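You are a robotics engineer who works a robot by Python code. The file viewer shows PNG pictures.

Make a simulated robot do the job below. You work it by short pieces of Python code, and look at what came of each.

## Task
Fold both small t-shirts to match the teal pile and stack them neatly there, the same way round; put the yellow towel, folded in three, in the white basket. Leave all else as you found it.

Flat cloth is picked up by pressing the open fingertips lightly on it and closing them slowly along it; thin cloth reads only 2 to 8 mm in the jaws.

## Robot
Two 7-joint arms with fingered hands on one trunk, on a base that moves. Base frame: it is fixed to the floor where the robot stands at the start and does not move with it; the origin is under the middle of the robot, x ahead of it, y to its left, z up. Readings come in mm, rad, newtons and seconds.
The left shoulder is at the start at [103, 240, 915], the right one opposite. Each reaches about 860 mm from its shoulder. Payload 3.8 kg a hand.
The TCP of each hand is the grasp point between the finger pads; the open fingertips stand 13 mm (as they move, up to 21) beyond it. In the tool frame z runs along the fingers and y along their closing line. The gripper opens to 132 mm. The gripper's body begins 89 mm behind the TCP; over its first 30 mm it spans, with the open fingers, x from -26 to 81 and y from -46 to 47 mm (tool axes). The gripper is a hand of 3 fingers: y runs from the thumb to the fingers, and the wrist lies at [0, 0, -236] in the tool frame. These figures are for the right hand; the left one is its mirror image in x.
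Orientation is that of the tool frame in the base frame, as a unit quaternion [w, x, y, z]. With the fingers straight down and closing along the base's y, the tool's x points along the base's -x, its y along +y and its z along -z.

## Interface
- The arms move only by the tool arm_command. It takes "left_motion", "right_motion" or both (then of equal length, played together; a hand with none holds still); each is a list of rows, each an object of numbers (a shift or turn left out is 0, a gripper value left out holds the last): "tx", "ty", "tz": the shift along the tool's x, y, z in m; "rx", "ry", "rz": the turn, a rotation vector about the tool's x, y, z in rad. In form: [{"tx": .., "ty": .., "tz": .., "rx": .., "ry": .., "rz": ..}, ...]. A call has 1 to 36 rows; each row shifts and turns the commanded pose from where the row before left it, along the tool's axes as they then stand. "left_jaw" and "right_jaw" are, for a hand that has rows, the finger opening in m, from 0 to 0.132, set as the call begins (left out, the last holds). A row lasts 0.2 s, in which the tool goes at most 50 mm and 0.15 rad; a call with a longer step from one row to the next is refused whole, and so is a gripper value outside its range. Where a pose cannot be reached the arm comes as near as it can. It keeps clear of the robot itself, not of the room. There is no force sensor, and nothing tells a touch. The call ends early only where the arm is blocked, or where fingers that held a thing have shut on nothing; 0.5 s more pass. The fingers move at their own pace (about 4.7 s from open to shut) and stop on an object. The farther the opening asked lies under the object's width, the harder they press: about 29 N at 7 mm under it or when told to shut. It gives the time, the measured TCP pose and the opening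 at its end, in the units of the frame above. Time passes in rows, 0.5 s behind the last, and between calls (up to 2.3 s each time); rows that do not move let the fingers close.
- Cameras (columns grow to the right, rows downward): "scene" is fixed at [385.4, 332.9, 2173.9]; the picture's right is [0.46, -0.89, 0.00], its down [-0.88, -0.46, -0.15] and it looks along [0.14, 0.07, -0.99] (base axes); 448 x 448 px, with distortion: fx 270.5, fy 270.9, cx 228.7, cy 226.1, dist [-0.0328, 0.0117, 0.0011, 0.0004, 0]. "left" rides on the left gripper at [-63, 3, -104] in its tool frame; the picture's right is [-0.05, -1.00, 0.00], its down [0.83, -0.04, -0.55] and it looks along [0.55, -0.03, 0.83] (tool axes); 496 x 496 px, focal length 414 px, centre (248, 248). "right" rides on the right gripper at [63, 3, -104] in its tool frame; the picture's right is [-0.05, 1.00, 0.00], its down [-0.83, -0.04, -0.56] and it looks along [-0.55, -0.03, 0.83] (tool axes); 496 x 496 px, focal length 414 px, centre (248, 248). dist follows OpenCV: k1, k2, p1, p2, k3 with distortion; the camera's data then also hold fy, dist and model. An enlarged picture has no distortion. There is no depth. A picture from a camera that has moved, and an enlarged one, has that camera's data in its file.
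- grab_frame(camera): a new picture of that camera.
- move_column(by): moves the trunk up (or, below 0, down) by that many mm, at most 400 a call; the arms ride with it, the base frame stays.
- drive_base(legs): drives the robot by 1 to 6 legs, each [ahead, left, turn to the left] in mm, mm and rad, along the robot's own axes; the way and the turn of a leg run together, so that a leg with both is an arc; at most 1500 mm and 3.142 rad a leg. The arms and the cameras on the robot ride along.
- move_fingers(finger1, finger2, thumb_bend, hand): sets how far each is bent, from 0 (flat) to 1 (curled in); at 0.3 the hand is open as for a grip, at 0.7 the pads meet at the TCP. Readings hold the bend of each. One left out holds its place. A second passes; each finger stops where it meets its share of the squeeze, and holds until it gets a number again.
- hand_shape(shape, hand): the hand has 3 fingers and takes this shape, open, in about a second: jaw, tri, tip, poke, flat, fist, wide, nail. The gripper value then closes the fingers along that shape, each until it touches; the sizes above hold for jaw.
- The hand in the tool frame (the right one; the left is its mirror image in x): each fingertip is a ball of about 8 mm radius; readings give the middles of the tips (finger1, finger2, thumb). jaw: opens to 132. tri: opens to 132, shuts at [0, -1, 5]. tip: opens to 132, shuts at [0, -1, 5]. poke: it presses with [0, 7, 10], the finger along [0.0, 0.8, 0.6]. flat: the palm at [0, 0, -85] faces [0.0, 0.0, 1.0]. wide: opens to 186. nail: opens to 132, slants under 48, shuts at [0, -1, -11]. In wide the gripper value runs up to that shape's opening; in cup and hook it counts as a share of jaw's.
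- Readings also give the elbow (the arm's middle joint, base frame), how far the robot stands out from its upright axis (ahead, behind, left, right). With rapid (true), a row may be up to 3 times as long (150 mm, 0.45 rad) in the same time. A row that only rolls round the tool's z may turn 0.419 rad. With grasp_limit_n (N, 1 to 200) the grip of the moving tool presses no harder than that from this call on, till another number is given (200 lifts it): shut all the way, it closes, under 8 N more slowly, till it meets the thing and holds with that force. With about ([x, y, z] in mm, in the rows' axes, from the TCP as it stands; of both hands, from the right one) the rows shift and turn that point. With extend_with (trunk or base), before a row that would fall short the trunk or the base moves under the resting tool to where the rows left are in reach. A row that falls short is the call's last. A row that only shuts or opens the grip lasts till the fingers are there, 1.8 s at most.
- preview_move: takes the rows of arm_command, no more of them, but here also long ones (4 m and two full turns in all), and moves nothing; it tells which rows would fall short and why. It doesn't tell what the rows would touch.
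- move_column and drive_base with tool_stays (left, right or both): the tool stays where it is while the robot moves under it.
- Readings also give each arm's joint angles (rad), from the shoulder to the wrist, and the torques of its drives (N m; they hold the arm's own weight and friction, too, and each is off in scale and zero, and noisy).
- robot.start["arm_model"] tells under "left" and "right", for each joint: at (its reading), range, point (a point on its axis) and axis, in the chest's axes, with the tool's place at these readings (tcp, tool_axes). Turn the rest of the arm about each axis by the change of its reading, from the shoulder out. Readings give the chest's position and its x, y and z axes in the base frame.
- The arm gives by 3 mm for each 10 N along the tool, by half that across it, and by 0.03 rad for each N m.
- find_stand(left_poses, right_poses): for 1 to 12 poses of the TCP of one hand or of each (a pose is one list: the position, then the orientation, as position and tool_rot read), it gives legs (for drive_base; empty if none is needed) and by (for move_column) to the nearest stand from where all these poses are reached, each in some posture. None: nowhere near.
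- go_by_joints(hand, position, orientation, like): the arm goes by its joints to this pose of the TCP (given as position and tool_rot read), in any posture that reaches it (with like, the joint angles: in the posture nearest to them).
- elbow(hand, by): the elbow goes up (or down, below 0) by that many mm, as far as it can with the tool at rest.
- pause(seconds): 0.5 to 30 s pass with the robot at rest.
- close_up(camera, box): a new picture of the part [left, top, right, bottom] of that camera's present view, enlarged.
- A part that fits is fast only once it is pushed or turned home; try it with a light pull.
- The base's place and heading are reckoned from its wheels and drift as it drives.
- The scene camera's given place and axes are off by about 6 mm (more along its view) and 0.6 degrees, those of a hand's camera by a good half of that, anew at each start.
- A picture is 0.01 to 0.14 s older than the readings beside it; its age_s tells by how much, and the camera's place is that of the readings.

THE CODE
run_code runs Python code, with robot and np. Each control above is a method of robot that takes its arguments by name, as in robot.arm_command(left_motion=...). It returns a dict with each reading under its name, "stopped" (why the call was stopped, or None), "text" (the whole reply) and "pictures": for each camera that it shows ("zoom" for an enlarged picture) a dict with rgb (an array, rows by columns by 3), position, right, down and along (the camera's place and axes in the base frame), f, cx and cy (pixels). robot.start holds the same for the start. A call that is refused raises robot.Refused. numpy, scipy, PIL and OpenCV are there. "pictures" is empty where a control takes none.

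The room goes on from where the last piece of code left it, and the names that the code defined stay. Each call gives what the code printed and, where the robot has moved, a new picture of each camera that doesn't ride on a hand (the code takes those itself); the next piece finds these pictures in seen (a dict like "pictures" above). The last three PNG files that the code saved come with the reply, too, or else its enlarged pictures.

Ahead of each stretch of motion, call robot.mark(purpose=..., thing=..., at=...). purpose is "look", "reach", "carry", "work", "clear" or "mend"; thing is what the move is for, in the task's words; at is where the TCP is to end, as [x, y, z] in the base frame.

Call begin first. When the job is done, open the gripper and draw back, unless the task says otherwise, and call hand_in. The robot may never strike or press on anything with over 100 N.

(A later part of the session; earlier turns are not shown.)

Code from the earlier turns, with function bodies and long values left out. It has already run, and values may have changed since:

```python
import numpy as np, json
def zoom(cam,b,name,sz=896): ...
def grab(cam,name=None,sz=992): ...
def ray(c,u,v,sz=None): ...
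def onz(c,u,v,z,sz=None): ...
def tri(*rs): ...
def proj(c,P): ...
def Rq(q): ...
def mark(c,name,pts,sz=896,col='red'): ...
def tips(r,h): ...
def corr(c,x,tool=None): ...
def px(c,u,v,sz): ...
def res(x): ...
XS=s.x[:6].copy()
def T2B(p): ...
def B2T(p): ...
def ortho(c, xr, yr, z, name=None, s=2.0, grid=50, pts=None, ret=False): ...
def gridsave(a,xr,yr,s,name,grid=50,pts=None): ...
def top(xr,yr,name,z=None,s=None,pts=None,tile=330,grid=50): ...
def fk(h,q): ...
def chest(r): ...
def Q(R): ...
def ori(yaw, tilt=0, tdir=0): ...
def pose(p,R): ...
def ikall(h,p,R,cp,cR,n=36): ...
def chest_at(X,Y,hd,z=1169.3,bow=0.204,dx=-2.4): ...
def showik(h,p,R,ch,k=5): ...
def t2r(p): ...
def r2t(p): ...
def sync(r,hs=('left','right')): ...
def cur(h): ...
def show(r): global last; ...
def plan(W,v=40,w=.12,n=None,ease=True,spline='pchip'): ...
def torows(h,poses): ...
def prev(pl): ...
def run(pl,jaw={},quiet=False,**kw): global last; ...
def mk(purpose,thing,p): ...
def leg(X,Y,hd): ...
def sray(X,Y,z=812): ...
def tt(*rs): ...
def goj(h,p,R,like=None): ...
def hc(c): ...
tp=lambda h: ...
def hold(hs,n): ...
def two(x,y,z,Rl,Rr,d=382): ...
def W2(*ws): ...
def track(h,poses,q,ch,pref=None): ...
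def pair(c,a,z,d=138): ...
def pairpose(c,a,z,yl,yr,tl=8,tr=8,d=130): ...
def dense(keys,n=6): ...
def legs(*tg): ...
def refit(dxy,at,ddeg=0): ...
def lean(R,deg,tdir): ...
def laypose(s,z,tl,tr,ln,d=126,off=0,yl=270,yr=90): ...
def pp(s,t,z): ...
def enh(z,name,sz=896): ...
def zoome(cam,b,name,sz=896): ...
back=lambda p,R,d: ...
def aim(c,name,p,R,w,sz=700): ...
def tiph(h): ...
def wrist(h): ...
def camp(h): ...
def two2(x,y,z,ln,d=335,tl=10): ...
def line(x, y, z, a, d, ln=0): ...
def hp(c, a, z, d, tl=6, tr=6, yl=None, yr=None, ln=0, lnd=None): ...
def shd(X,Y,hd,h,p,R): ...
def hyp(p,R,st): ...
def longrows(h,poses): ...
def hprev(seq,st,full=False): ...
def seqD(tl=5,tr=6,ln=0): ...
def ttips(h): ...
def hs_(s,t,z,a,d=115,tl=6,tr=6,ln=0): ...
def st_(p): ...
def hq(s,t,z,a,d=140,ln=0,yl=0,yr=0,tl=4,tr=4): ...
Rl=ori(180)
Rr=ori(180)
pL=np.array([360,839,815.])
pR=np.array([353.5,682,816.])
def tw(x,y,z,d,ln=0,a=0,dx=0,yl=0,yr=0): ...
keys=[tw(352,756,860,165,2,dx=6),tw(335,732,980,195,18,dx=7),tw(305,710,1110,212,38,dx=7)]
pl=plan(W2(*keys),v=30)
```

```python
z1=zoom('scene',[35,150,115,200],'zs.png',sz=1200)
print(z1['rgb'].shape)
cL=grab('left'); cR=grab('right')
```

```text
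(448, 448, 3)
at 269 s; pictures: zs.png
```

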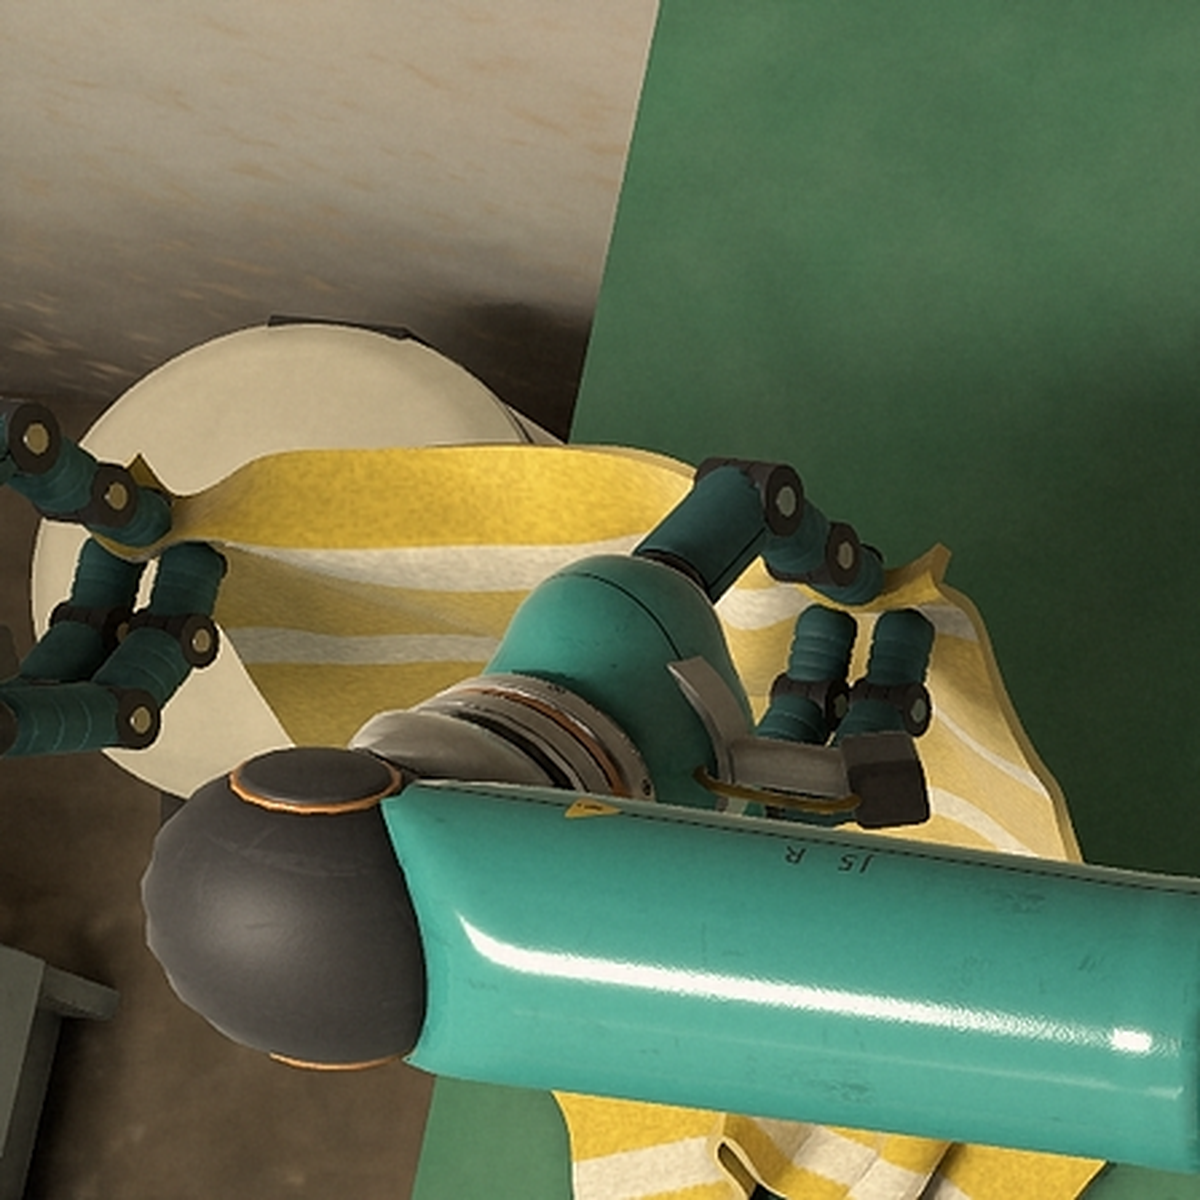

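```python
hL,hR=hc(cL),hc(cR); zc_=corr(z1,XS)
edgeS=np.array([(190,497),(225,482),(260,460),(310,450),(400,447),(500,447),(600,446),(660,456),(697,470)],float)
def dens(P,n=200):
    d=np.r_[0,np.cumsum(np.linalg.norm(np.diff(P,axis=0),axis=1))];u=np.linspace(0,d[-1],n)
    return np.c_[np.interp(u,d,P[:,0]),np.interp(u,d,P[:,1])]
def match(c,pts,curve):
    for u,v in pts:
        res=[(tt(ray(c,u,v,800),ray(zc_,a,b,1200)),a,b) for a,b in dens(curve,80)]
        e=np.array([r[0][1][0] for r in res])
        loc=[i for i in range(len(e)) if e[i]<=e[max(i-1,0)] and e[i]<=e[min(i+1,len(e)-1)]]
        print((u,v),[(res[i][0][0].round(),res[i][0][1][0],round(res[i][1])) for i in loc])
match(hL,[(445,520),(447,600),(438,660),(425,710),(413,798)],edgeS)
match(hR,[(330,560),(338,630),(362,700),(368,760),(385,798)],edgeS)
strS=np.array([(225,543),(330,550),(450,547),(600,542),(650,535)],float)
match(hL,[(352,530),(358,620),(338,720),(360,790)],strS)
match(hR,[(424,530),(432,620),(440,700),(445,790)],strS)
```

```text
72), (array([ 299.,  637., 1160.]), 27.1, 679), (array([ 298.,  635., 1160.]), 27.1, 685), (array([ 297.,  630., 1162.]), 27.2, 697)]
(352, 530) [(array([ 312.,  764., 1096.]), 0.2, 338), (array([ 313.,  762., 1094.]), 0.1, 349), (array([ 314.,  760., 1092.]), 0.0, 360), (array([ 315.,  758., 1091.]), 0.1, 370), (array([ 316.,  757., 1089.]), 0.2, 381), (array([ 317.,  755., 1088.]), 0.3, 392), (array([ 318.,  752., 1085.]), 0.5, 408), (array([ 319.,  750., 1084.]), 0.6, 419), (array([ 320.,  748., 1082.]), 0.7, 430), (array([ 322.,  745., 1080.]), 0.9, 446), (array([ 323.,  743., 1078.]), 1.0, 457), (array([ 324.,  741., 1076.]), 1.1, 467), (array([ 325.,  739., 1075.]), 1.2, 478), (array([ 326.,  737., 1073.]), 1.3, 489), (array([ 327.,  735., 1071.]), 1.4, 500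), (array([ 328.,  733., 1070.]), 1.5, 510), (array([ 329.,  731., 1068.]), 1.6, 521), (array([ 331.,  728., 1066.]), 1.8, 537), (array([ 332.,  726., 1064.]), 1.9, 548), (array([ 333.,  724., 1062.]), 2.0, 559), (array([ 334.,  722., 1060.]), 2.1, 570), (array([ 335.,  720., 1059.]), 2.2, 580), (array([ 336.,  718., 1057.]), 2.3, 591), (array([ 337.,  716., 1056.]), 2.4, 602), (array([ 338.,  715., 1055.]), 2.4, 607), (array([ 339.,  713., 1053.]), 2.3, 618), (array([ 340.,  712., 1052.]), 2.3, 623), (array([ 341.,  710., 1050.]), 2.2, 634), (array([ 342.,  709., 1050.]), 2.2, 639), (array([ 342.,  708., 1049.]), 2.2, 645), (array([ 343.,  707., 1048.]), 2.2, 650)]
(358, 620) [(array([ 305.,  754., 1112.]), 2.1, 333), (array([ 306.,  752., 1110.]), 2.0, 343), (array([ 307.,  750., 1109.]), 1.9, 354), (array([ 307.,  748., 1108.]), 1.9, 360), (array([ 308.,  746., 1107.]), 1.8, 370), (array([ 309.,  744., 1106.]), 1.7, 381), (array([ 309.,  743., 1105.]), 1.7, 386), (array([ 310.,  741., 1104.]), 1.6, 397), (array([ 311.,  739., 1102.]), 1.5, 408), (array([ 312.,  738., 1102.]), 1.5, 413), (array([ 312.,  736., 1100.]), 1.4, 424), (array([ 313.,  734., 1099.]), 1.3, 435), (array([ 314.,  732., 1098.]), 1.2, 446), (array([ 315.,  731., 1097.]), 1.2, 451), (array([ 316.,  728., 1096.]), 1.1, 462), (array([ 316.,  728., 1095.]), 1.1, 467), (array([ 317.,  725., 1094.]), 1.0, 478), (array([ 317.,  724., 1093.]), 1.0, 483), (array([ 318.,  722., 1092.]), 0.9, 494), (array([ 319.,  720., 1090.]), 0.8, 505), (array([ 320.,  719., 1090.]), 0.8, 510), (array([ 321.,  717., 1088.]), 0.7, 521), (array([ 321.,  716., 1087.]), 0.7, 527), (array([ 322.,  714., 1086.]), 0.6, 537), (array([ 322.,  712., 1085.]), 0.6, 543), (array([ 323.,  710., 1084.]), 0.5, 553), (array([ 324.,  709.,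 1083.]), 0.5, 559), (array([ 325.,  707., 1082.]), 0.4, 570), (array([ 326.,  705., 1080.]), 0.3, 580), (array([ 326.,  704., 1080.]), 0.3, 586), (array([ 327.,  702., 1078.]), 0.2, 597), (array([ 328.,  700., 1078.]), 0.2, 602), (array([ 329.,  698., 1076.]), 0.3, 613), (array([ 330.,  696., 1075.]), 0.4, 623), (array([ 331.,  694., 1074.]), 0.5, 634), (array([ 331.,  693., 1073.]), 0.5, 639), (array([ 332.,  691., 1072.]), 0.6, 650)]
(338, 720) [(array([ 291.,  762., 1135.]), 7.9, 236), (array([ 292.,  758., 1132.]), 7.6, 257), (array([ 293.,  755., 1131.]), 7.4, 273), (array([ 294.,  751., 1129.]), 7.2, 290), (array([ 295.,  748., 1128.]), 7.0, 306), (array([ 296.,  744., 1125.]), 6.7, 327), (array([ 296.,  743., 1125.]), 6.7, 333), (array([ 296.,  742., 1124.]), 6.7, 338), (array([ 297.,  740., 1124.]), 6.7, 343), (array([ 297.,  739., 1123.]), 6.7, 349), (array([ 298.,  738., 1122.]), 6.7, 354), (array([ 298.,  737., 1122.]), 6.7, 360), (array([ 298.,  736., 1122.]), 6.7, 365), (array([ 299.,  735., 1121.]), 6.7, 370), (array([ 299.,  734., 1120.]), 6.7, 376), (array([ 299.,  733., 1120.]), 6.7, 381), (array([ 300.,  732., 1119.]), 6.7, 386), (array([ 300.,  730., 1119.]), 6.7, 392), (array([ 300.,  729., 1118.]), 6.7, 397), (array([ 301.,  728., 1118.]), 6.7, 403), (array([ 301.,  727., 1117.]), 6.7, 408), (array([ 302.,  726., 1116.]), 6.7, 413), (array([ 302.,  725., 1116.]), 6.7, 419), (array([ 302.,  724., 1115.]), 6.7, 424), (array([ 303.,  723., 1115.]), 6.7, 430), (array([ 303.,  720., 1114.]), 6.6, 440), (array([ 304.,  719., 1113.]), 6.6, 446), (array([ 304.,  718., 1113.]), 6.6, 451), (array([ 304.,  717., 1112.]), 6.6, 457), (array([ 305.,  716., 1112.]), 6.6, 462), (array([ 306.,  714., 1110.]), 6.7, 473), (array([ 306.,  712., 1110.]), 6.7, 478), (array([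 306.,  711., 1109.]), 6.7, 483), (array([ 307.,  710., 1109.]), 6.7, 489), (array([ 307.,  709., 1108.]), 6.7, 494), (array([ 308.,  708., 1108.]), 6.7, 500), (array([ 308.,  707., 1107.]), 6.7, 505), (array([ 308.,  706., 1106.]), 6.7, 510), (array([ 309.,  704., 1106.]), 6.7, 516), (array([ 309.,  703., 1105.]), 6.7, 521), (array([ 309.,  702., 1105.]), 6.7, 527), (array([ 310.,  701., 1104.]), 6.7, 532), (array([ 310.,  700., 1104.]), 6.7, 537), (array([ 310.,  699., 1103.]), 6.7, 543), (array([ 311.,  698., 1102.]), 6.7, 548), (array([ 311.,  696., 1102.]), 6.7, 553), (array([ 312.,  695., 1101.]), 6.7, 559), (array([ 312.,  694., 1101.]), 6.7, 564), (array([ 312.,  693., 1100.]), 6.7, 570), (array([ 313.,  692., 1100.]), 6.7, 575), (array([ 313.,  691., 1099.]), 6.7, 580), (array([ 314.,  690., 1098.]), 6.7, 586), (array([ 314.,  688., 1098.]), 6.7, 591), (array([ 314.,  687., 1097.]), 6.7, 597), (array([ 315.,  685., 1096.]), 6.8, 607), (array([ 318.,  678., 1093.]), 7.3, 639)]
(360, 790) [(array([ 288.,  756., 1145.]), 7.4, 230), (array([ 289.,  752., 1143.]), 7.1, 252), (array([ 290.,  748., 1142.]), 6.9, 268), (array([ 291.,  744., 1140.]), 6.6, 290), (array([ 292.,  739., 1138.]), 6.3, 311), (array([ 293.,  736., 1137.]), 6.1, 327), (array([ 293.,  735., 1136.]), 6.1, 333), (array([ 294.,  734., 1136.]), 6.1, 338), (array([ 294.,  732., 1135.]), 6.1, 343), (array([ 295.,  730., 1134.]), 6.0, 354), (array([ 295.,  729., 1134.]), 6.0, 360), (array([ 295.,  728., 1133.]), 6.0, 365), (array([ 296.,  727., 1133.]), 6.0, 370), (array([ 296.,  726., 1132.]), 6.0, 376), (array([ 296.,  724., 1132.]), 6.0, 381), (array([ 297.,  723., 1132.]), 6.0, 386), (array([ 297.,  722., 1131.]), 6.0, 392), (array([ 297.,  721., 1131.]), 6.0, 397), (array([ 298.,  720., 1130.]), 6.0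, 403), (array([ 298.,  718., 1130.]), 6.0, 408), (array([ 299.,  716., 1129.]), 5.9, 419), (array([ 299.,  715., 1128.]), 5.9, 424), (array([ 299.,  714., 1128.]), 5.9, 430), (array([ 300.,  713., 1128.]), 5.9, 435), (array([ 300.,  712., 1127.]), 5.9, 440), (array([ 300.,  710., 1127.]), 5.9, 446), (array([ 301.,  709., 1126.]), 5.9, 451), (array([ 301.,  708., 1126.]), 5.9, 457), (array([ 301.,  707., 1125.]), 5.9, 462), (array([ 302.,  706., 1125.]), 5.9, 467), (array([ 302.,  704., 1124.]), 5.9, 473), (array([ 302.,  703., 1124.]), 5.9, 478), (array([ 303.,  702., 1123.]), 5.9, 483), (array([ 303.,  701., 1123.]), 5.9, 489), (array([ 304.,  700., 1122.]), 5.9, 494), (array([ 304.,  698., 1122.]), 5.9, 500), (array([ 304.,  697., 1122.]), 5.9, 505), (array([ 304.,  696., 1121.]), 5.9, 510), (array([ 305.,  695., 1121.]), 5.9, 516), (array([ 305.,  694., 1120.]), 5.9, 521), (array([ 306.,  692., 1120.]), 5.9, 527), (array([ 306.,  691., 1119.]), 5.9, 532), (array([ 306.,  690., 1119.]), 5.9, 537), (array([ 306.,  689., 1118.]), 5.9, 543), (array([ 307.,  688., 1118.]), 5.9, 548), (array([ 307.,  686., 1117.]), 5.9, 553), (array([ 308.,  685., 1117.]), 5.9, 559), (array([ 308.,  684., 1116.]), 5.9, 564), (array([ 308.,  683., 1116.]), 5.9, 570), (array([ 309.,  682., 1116.]), 5.9, 575), (array([ 309.,  680., 1115.]), 5.9, 580), (array([ 309.,  679., 1115.]), 5.9, 586), (array([ 310.,  678., 1114.]), 5.9, 591), (array([ 310.,  677., 1114.]), 5.9, 597), (array([ 310.,  676., 1113.]), 5.9, 602), (array([ 311.,  673., 1112.]), 6.0, 613), (array([ 313.,  668., 1111.]), 6.3, 634)]
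(424, 530) [(array([ 334.,  697., 1067.]), 0.1, 639)]
(432, 620) [(array([ 325.,  727., 1075.]), 0.1, 516)]
(440, 700) [(array([ 319.,  759., 1081.]), 0.0, 392)]
(445, 790) [(array([ 313.,  803., 1088.]), 0.4, 225)]
at 269 s; pictures: none, as the robot has not moved
```

```python
keys=[tw(275,700,1200,224,50,dx=7),tw(245,692,1285,230,60,dx=7)]
pl=plan(W2(*keys),v=30)
if prev(pl):
    r=run(pl)
    cL=grab('left','aL.png',800); cR=grab('right','aR.png',800)
    z1=zoom('scene',[0,120,160,280],'zs.png',sz=1100)
```

```text
9 rows: every row is in reach
t 271.1 stopped None
left [ 251.6  807.1 1285.8] err [-0.4  0.1  0.8] y [-0.5   0.   -0.87] z [ 0.87  0.   -0.5 ] open 4.6 elb [  63. 1078. 1280.]
    q [2.882, 1.18, -1.145, 1.951, -1.641, 1.834, 1.319] tau [8.83, -0.44, 4.91, -4.98, -0.72, -0.14, 0.01] tips [[-11.6, 13.9, 3.0], [11.5, 14.6, 3.7], [-0.1, 0.2, 1.8]]
right [ 244.   577.2 1284.8] err [-1.   0.2 -0.2] y [-0.5   0.   -0.87] z [ 0.87  0.   -0.5 ] open 9.2 elb [  85.  313. 1270.]
    q [2.791, 1.141, -0.995, 1.965, 1.468, -1.944, -1.798] tau [9.03, 1.28, 3.8, -3.53, -0.74, 0.16, 0.06] tips [[11.4, 9.4, 3.8], [-12.1, 10.1, 4.2], [0.1, -8.0, 2.6]]
base [-203.  694.] 0.5 chest z 1039.6
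at 272 s; pictures: scene, aL.png, aR.png, zs.png
```

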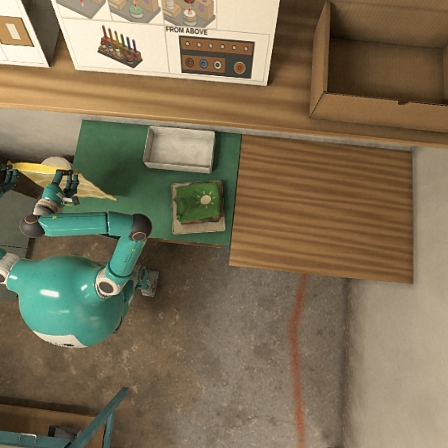

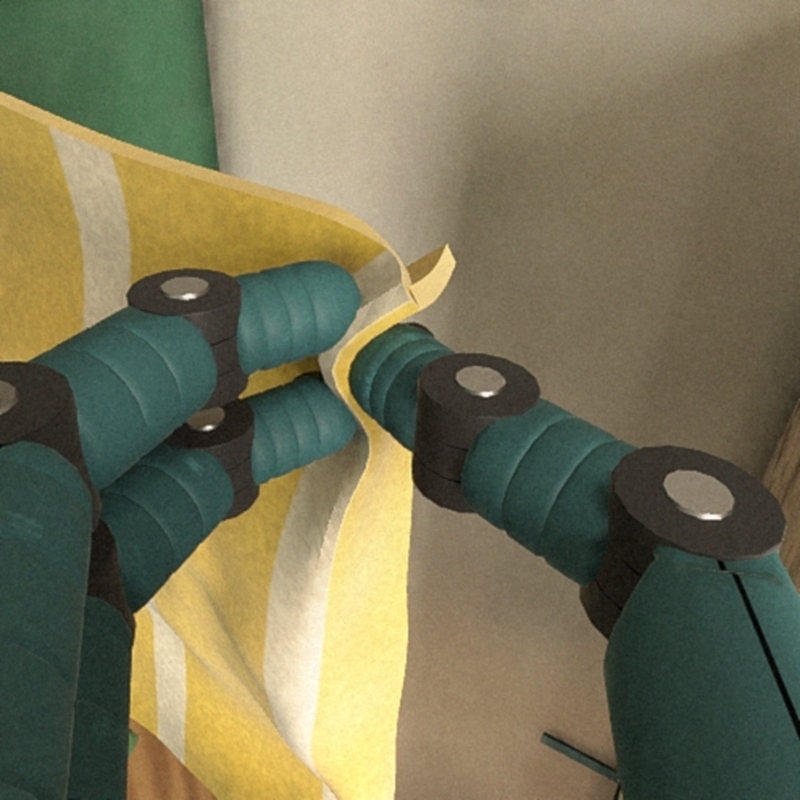

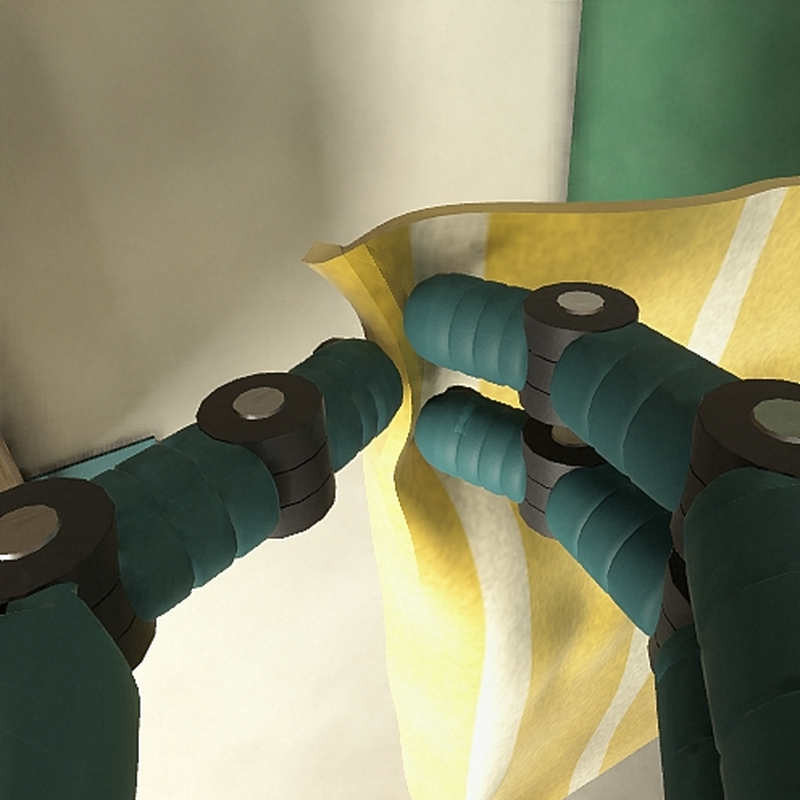

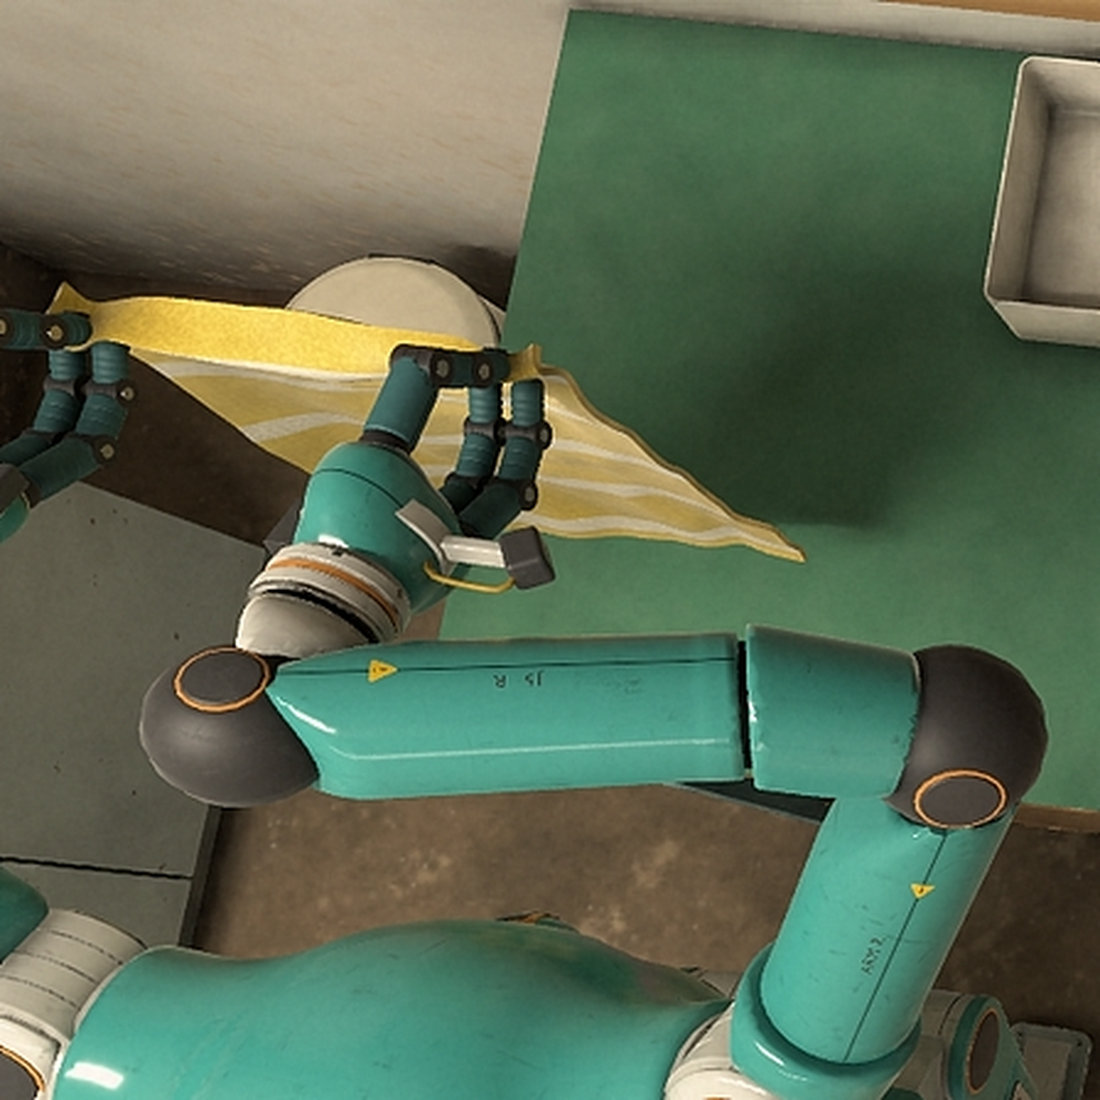

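```python
z1=zoom('scene',[60,160,125,215],'zs.png',sz=1200); zc_=corr(z1,XS)
z2=zoom('scene',[0,140,90,215],'zs2.png',sz=1200); zc2=corr(z2,XS)
```

```text
at 275 s; pictures: zs.png, zs2.png
```

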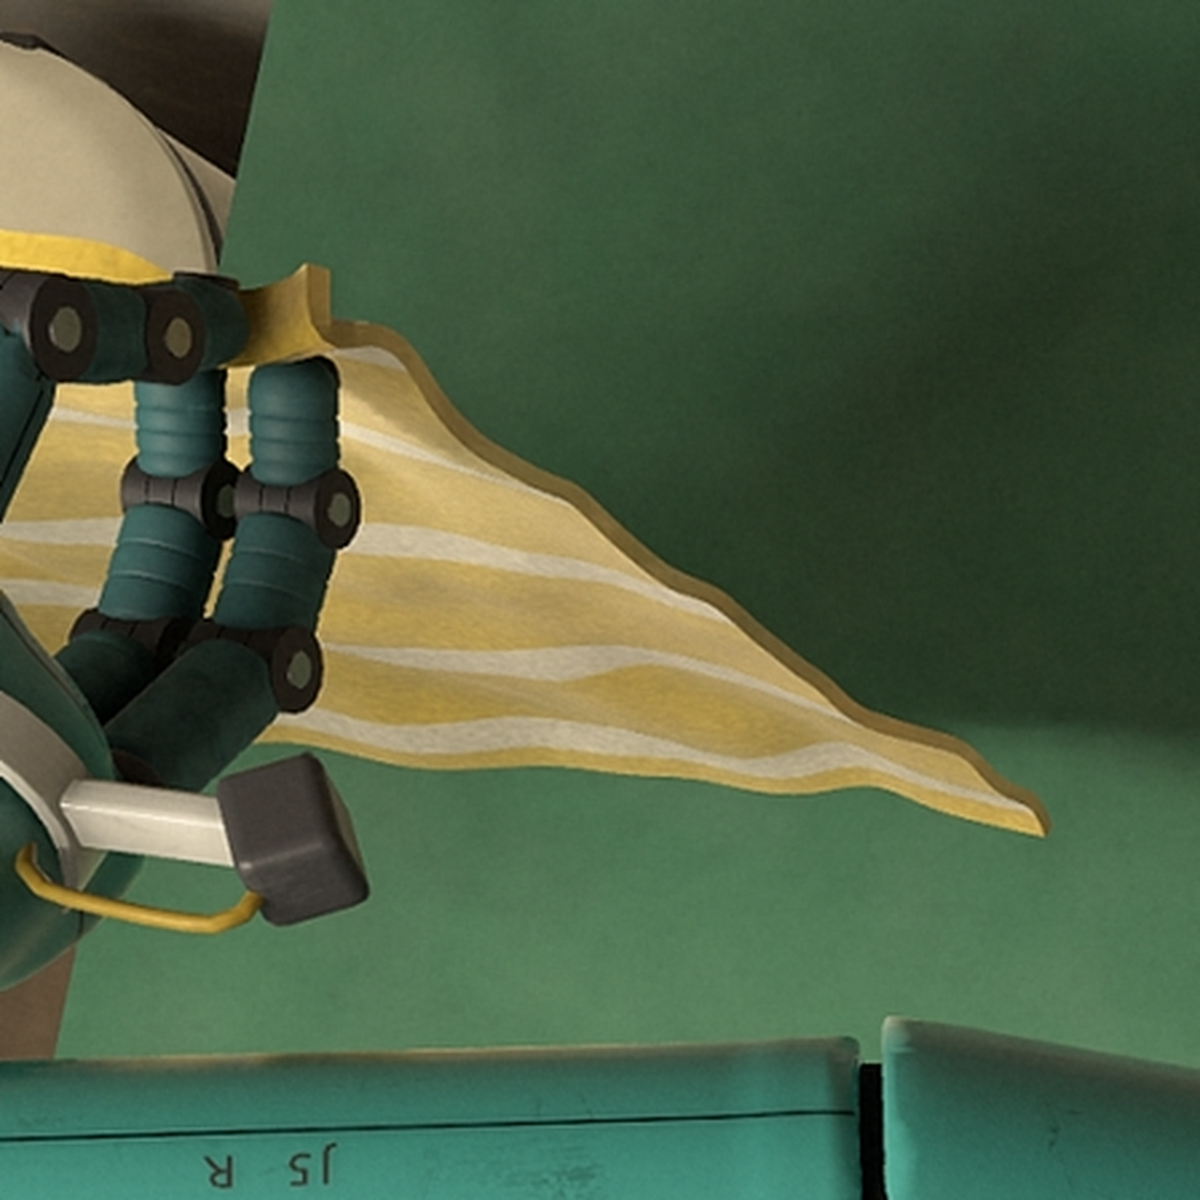

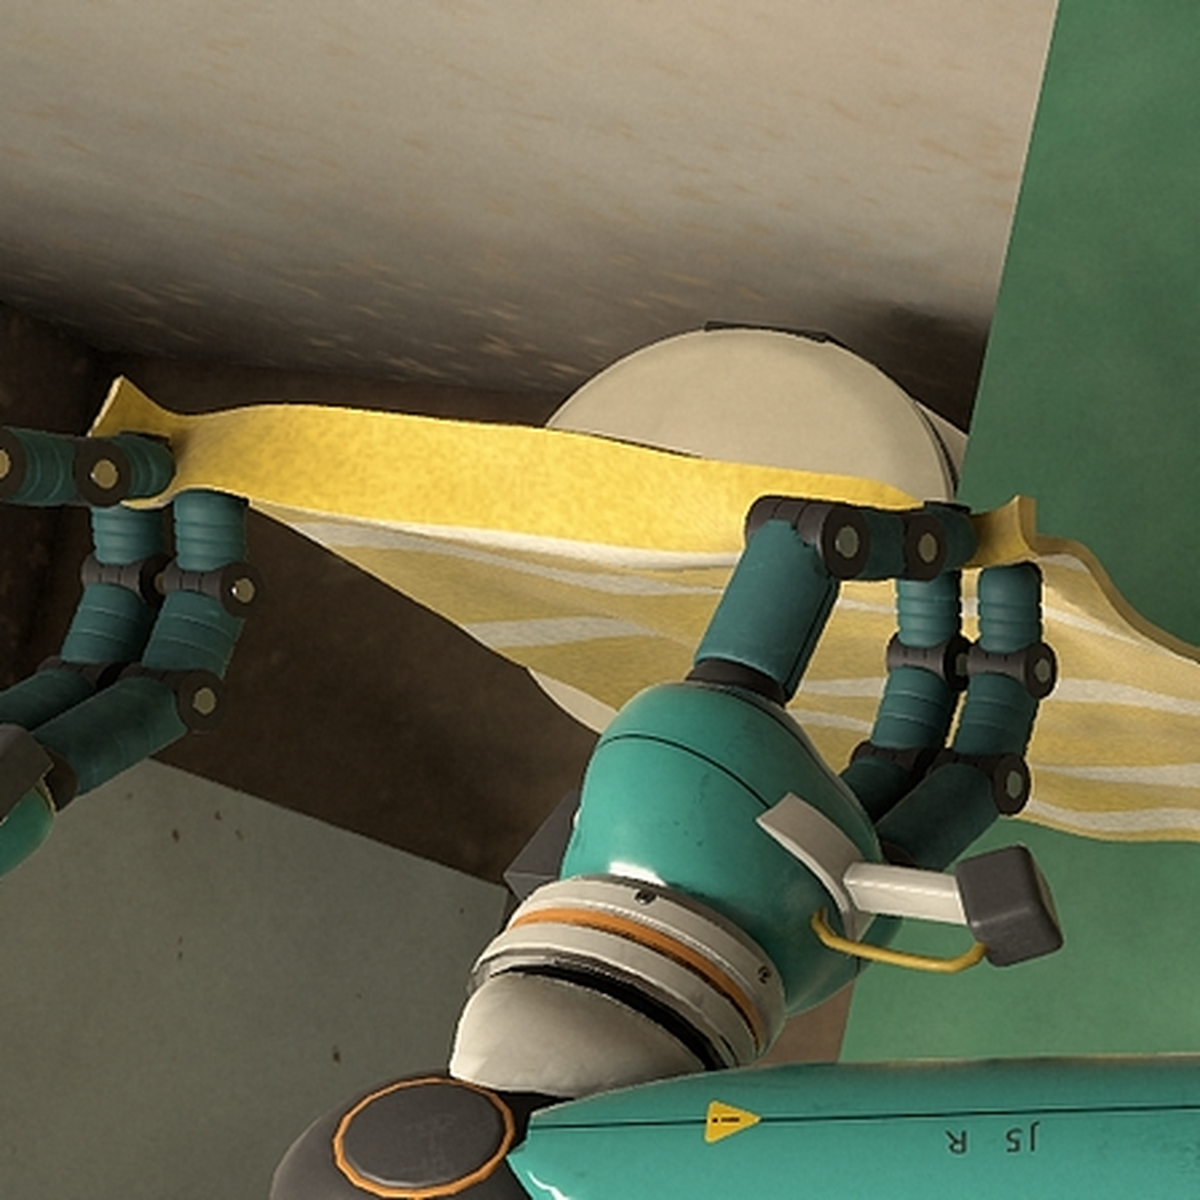

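```python
def onY(c,u,v,Y,sz):
    a=B2T(onz(c,u,v,800,sz));b=B2T(onz(c,u,v,1300,sz));k=(Y-a[1])/(b[1]-a[1]);return (a+k*(b-a)).round()
print('finger',B2T(onz(zc_,294,400,1275,1200)).round(),ttips('right').round())
for Y in (550,556,562):
    print(Y,[tuple(onY(zc_,u,v,Y,1200)[[0,2]]) for u,v in [(385,355),(562,502),(712,610),(850,722),(1020,806),(1046,835)]])
```

```text
finger [ 245.  567. 1275.] [[ 243.  566. 1275.]
 [ 243.  589. 1274.]
 [ 250.  577. 1290.]]
550 [(np.float64(255.0), np.float64(1277.0)), (np.float64(249.0), np.float64(1208.0)), (np.float64(246.0), np.float64(1143.0)), (np.float64(240.0), np.float64(1074.0)), (np.float64(244.0), np.float64(980.0)), (np.float64(241.0), np.float64(963.0))]
556 [(np.float64(258.0), np.float64(1268.0)), (np.float64(252.0), np.float64(1198.0)), (np.float64(249.0), np.float64(1132.0)), (np.float64(243.0), np.float64(1062.0)), (np.float64(247.0), np.float64(967.0)), (np.float64(244.0), np.float64(950.0))]
562 [(np.float64(261.0), np.float64(1258.0)), (np.float64(254.0), np.float64(1187.0)), (np.float64(251.0), np.float64(1120.0)), (np.float64(246.0), np.float64(1050.0)), (np.float64(250.0), np.float64(954.0)), (np.float64(247.0), np.float64(937.0))]
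at 275 s; pictures: none, as the robot has not moved
```

```python
def tw2(x,y,z,ln,dx=0,dz=0,d=230,a=0):
    (a_,Ra),(b_,Rb)=tw(x,y,z,d,ln,a=a,dx=dx); return ((a_+[0,0,dz],Ra),(b_,Rb))
k1=[tw2(222,692,1235,57,4,-3),tw2(196,692,1175,52,3,-5),tw2(197,692,1145,49,3,-6),tw2(222,692,1115,46,2,-7),tw2(300,692,1040,36,1,-8),tw2(385,692,962,24,0,-8)]
pl=plan(W2(*k1),v=22)
if prev(pl):
    mk('work','yellow towel: lay it flat and fold the first third',np.array([365,807,830.]))
    r=run(pl)
    im=top((100,520),(480,900),'t2.png',z=805,grid=25)
    cL=grab('left','aL.png',800); cR=grab('right','aR.png',800)
```

```text
22 rows: every row is in reach
t 280.6 stopped None
left [384.8 806.9 953.8] err [-0.2 -0.1 -0.2] y [-0.91 -0.   -0.41] z [ 0.41  0.   -0.91] open 4.5 elb [ 158. 1076. 1149.]
    q [2.279, 1.089, -1.389, 1.803, -1.651, 1.463, 1.232] tau [14.33, 1.92, 8.3, -2.16, -0.33, -0.09, -0.03] tips [[-12.3, 13.9, 4.0], [11.5, 14.6, 3.7], [-0.1, 0.2, 1.8]]
right [384.6 577.6 963.1] err [-0.4  0.6  1.1] y [-0.91  0.   -0.41] z [ 0.41 -0.   -0.91] open 9.2 elb [ 167.  308. 1130.]
    q [2.194, 1.075, -1.241, 1.798, 1.449, -1.567, -1.916] tau [14.88, 3.62, 7.06, -0.79, -0.37, 0.08, 0.02] tips [[12.3, 10.1, 4.5], [-12.4, 11.4, 3.6], [0.1, -7.9, 1.0]]
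base [-203.  694.] 0.5 chest z 1039.7
at 281 s; pictures: scene, t2.png, aL.png, aR.png
```

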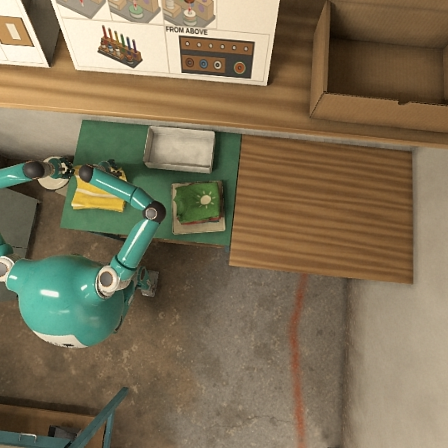

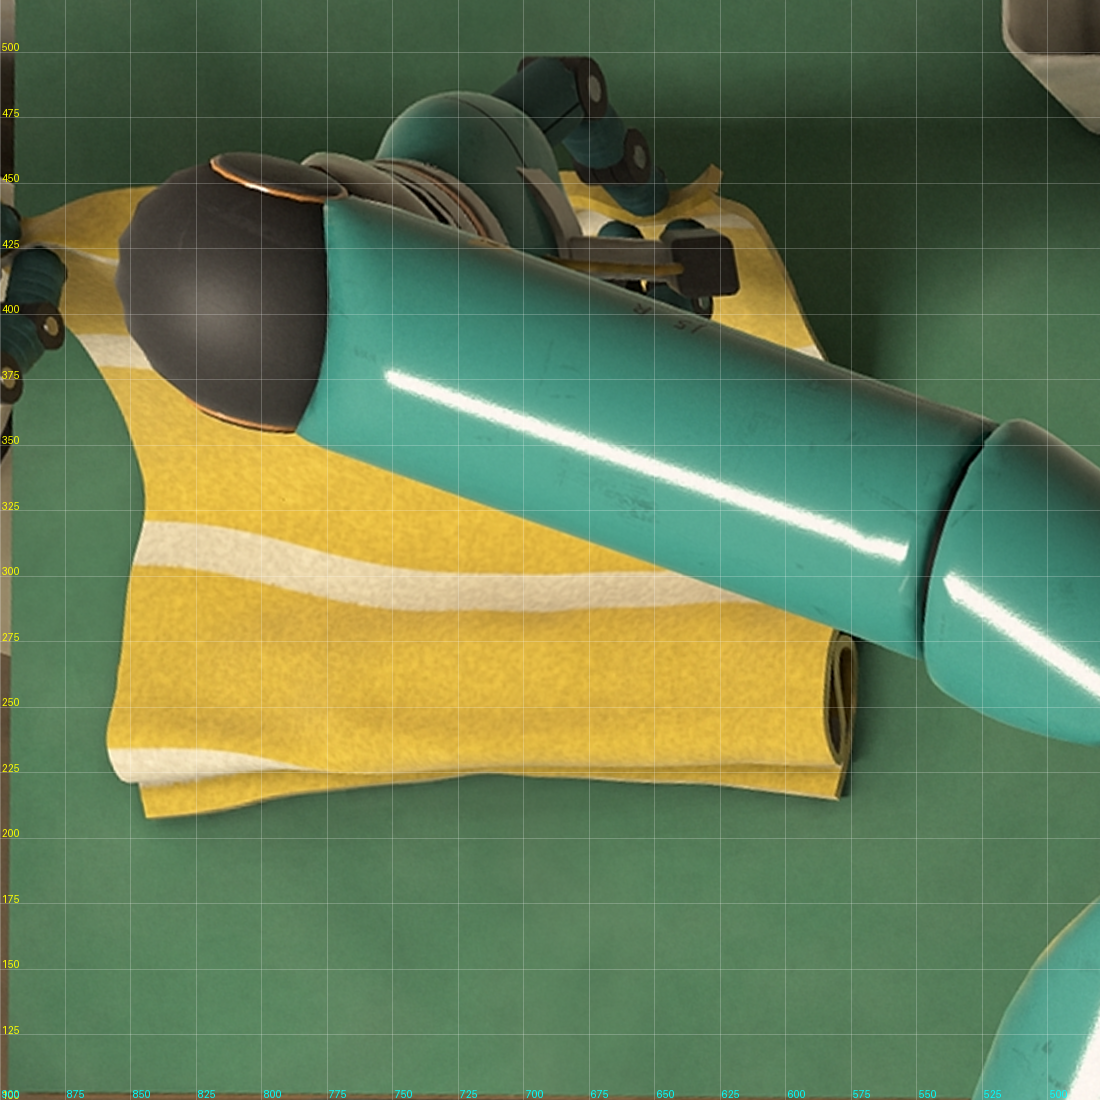

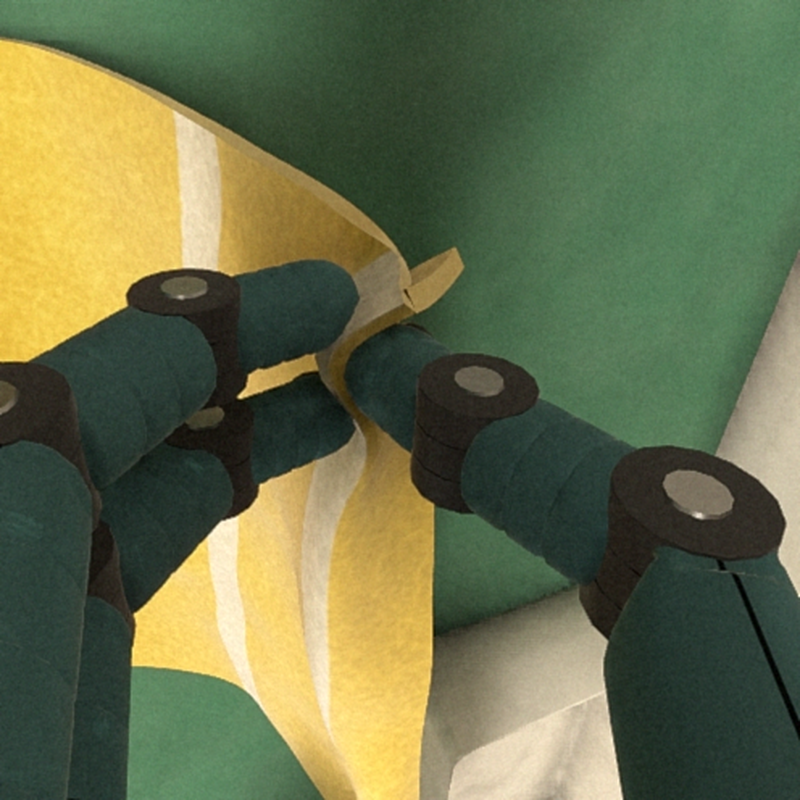

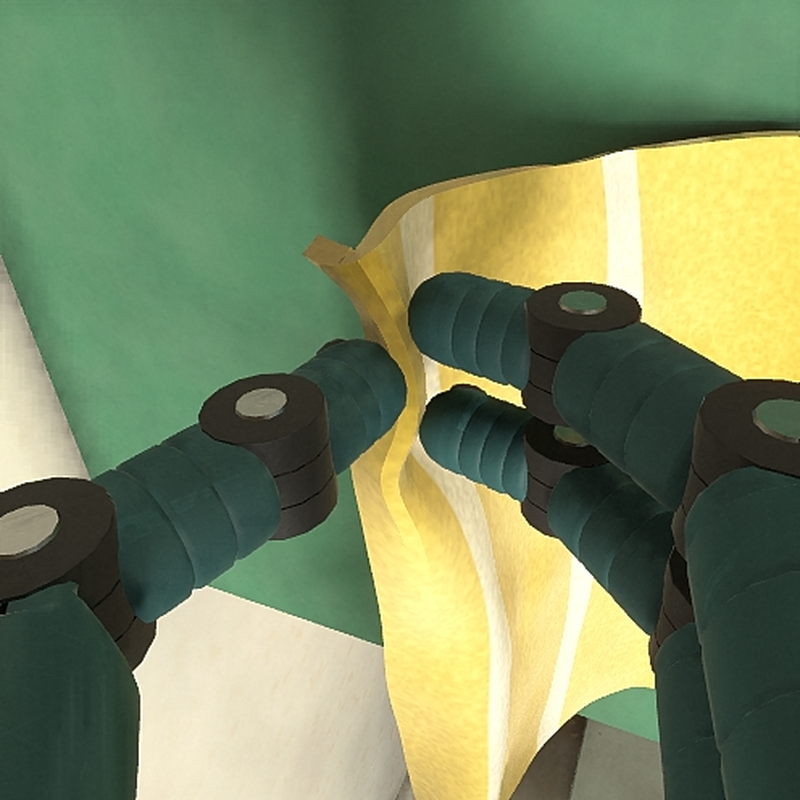

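```python
k2=[tw2(460,705,962,30,-3,-8,a=1),tw2(540,716,955,36,-5,-8,a=1)]
pl=plan(W2(*k2),v=20)
if prev(pl):
    mk('work','yellow towel: draw it flat',k2[-1][0][0])
    r=run(pl)
    im=top((140,640),(480,920),'t2.png',z=805,grid=25)
    cL=grab('left','aL.png',800); cR=grab('right','aR.png',800)
```

```text
10 rows: every row is in reach
t 283.2 stopped None
left [533.2 831.5 947.5] err [0.2 0.5 0.5] y [-0.81 -0.01 -0.59] z [ 0.59  0.01 -0.81] open 4.5 elb [ 183. 1041. 1121.]
    q [2.217, 0.951, -1.442, 1.354, -1.85, 1.223, 0.981] tau [16.48, 2.6, 8.1, -1.28, -0.45, -0.25, 0.01] tips [[-12.3, 13.9, 4.0], [11.5, 14.6, 3.7], [-0.1, 0.2, 1.8]]
right [541.2 601.8 956.2] err [-0.8  0.7  1.2] y [-0.81 -0.01 -0.59] z [ 0.59  0.01 -0.81] open 9.2 elb [ 202.  380. 1108.]
    q [2.183, 0.824, -1.316, 1.248, 1.227, -1.302, -2.19] tau [17.33, 5.09, 6.2, 0.05, -0.58, 0.34, 0.09] tips [[12.0, 9.5, 3.5], [-12.4, 11.4, 3.6], [0.1, -7.9, 1.0]]
base [-203.  694.] 0.5 chest z 1037.5
at 284 s; pictures: scene, t2.png, aL.png, aR.png
```

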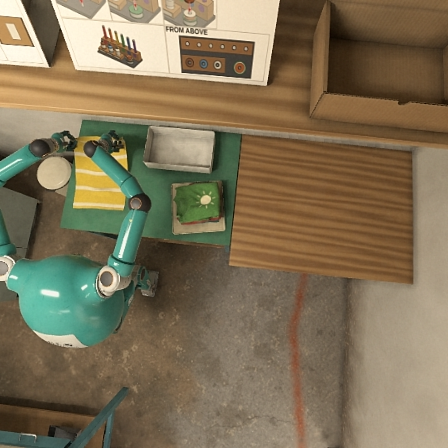

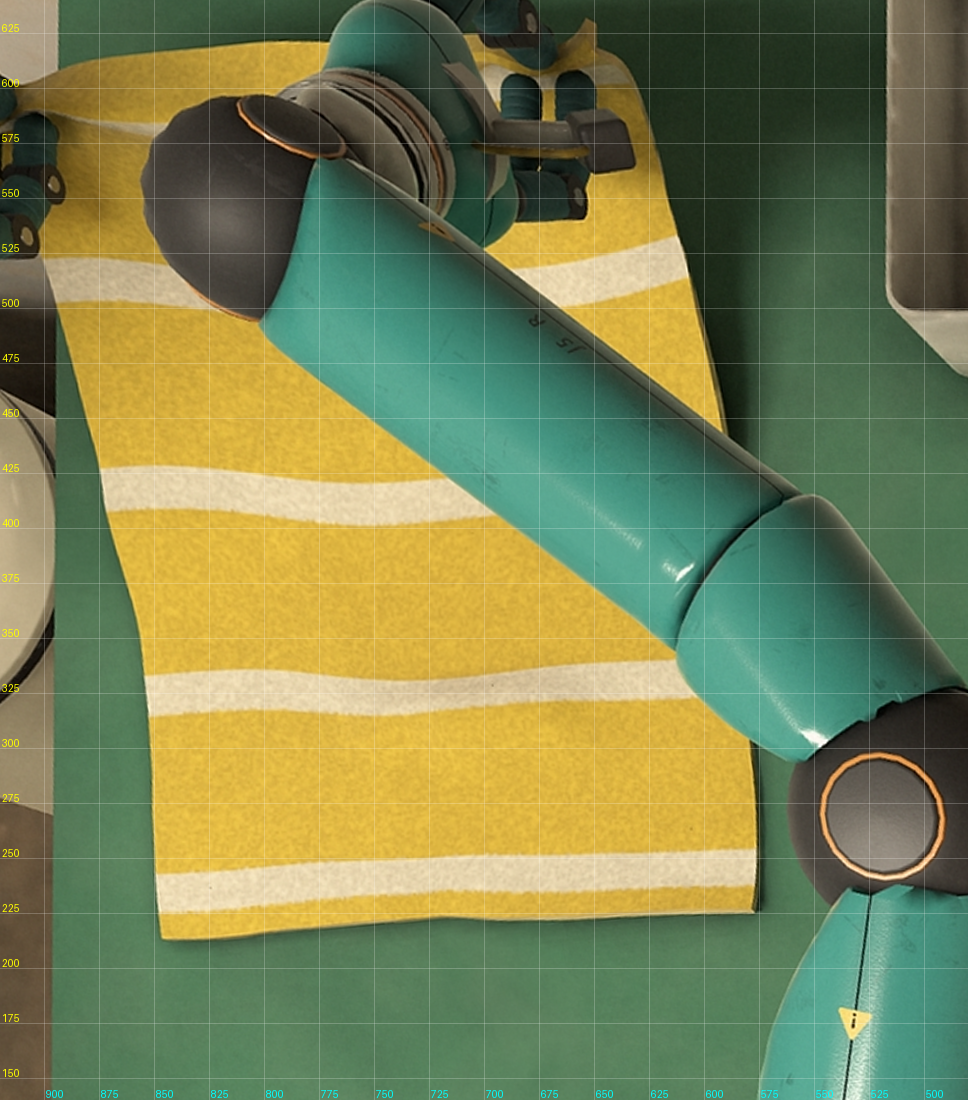

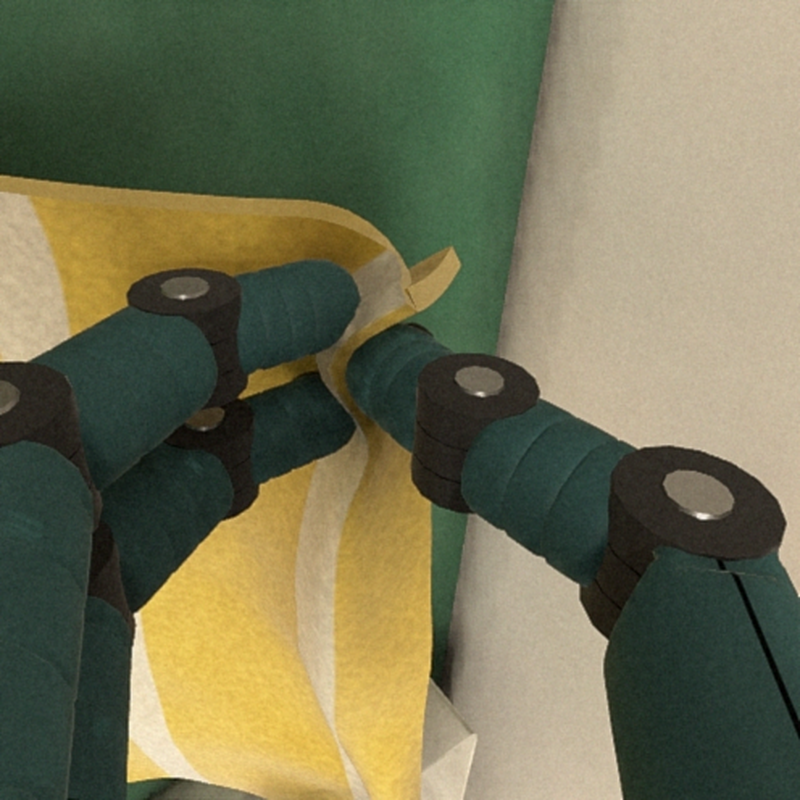

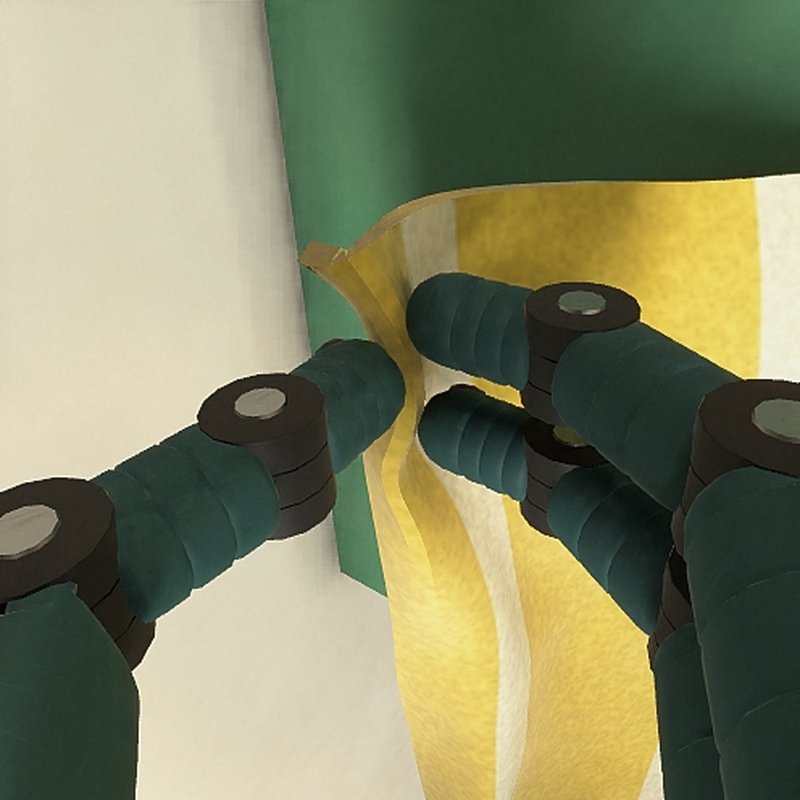

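```python
k3=[tw2(518,721,922,34,0,-9,d=229,a=2.5),tw2(472,721,906,31,9,-9,d=228,a=2.5),tw2(430,720,870,26,16,-5,d=228,a=2.5),tw2(407,719,833,20,19,0,d=228,a=2.5)]
pl=plan(W2(*k3),v=18)
if prev(pl):
    mk('work','yellow towel: fold the far third in',k3[-1][0][0])
    r=run(pl)
    im=top((140,600),(480,920),'t2.png',z=810,grid=25)
    cL=grab('left','aL.png',800); cR=grab('right','aR.png',800)
```

```text
13 rows: every row is in reach
t 286.6 stopped None
left [421.2 833.1 832.6] err [ 0.2  0.2 -0.4] y [-0.94 -0.04 -0.34] z [ 0.34  0.01 -0.94] open 4.5 elb [ 173. 1077. 1089.]
    q [2.066, 1.038, -1.463, 1.672, -1.766, 1.297, 1.182] tau [15.55, 2.34, 8.49, -1.4, -0.19, -0.07, -0.06] tips [[-12.3, 13.9, 4.0], [11.5, 14.6, 3.7], [-0.1, 0.2, 1.8]]
right [411.4 604.9 834.2] err [-0.6 -0.2  1.2] y [-0.94 -0.04 -0.34] z [ 0.34  0.01 -0.94] open 9.5 elb [ 193.  336. 1068.]
    q [2.012, 0.927, -1.346, 1.663, 1.318, -1.386, -1.957] tau [15.53, 4.61, 7.1, -0.36, -0.27, 0.16, 0.06] tips [[12.4, 9.8, 3.9], [-12.4, 11.4, 3.6], [0.1, -7.9, 1.0]]
base [-203.  694.] 0.5 chest z 1040.2
at 287 s; pictures: scene, t2.png, aL.png, aR.png
```

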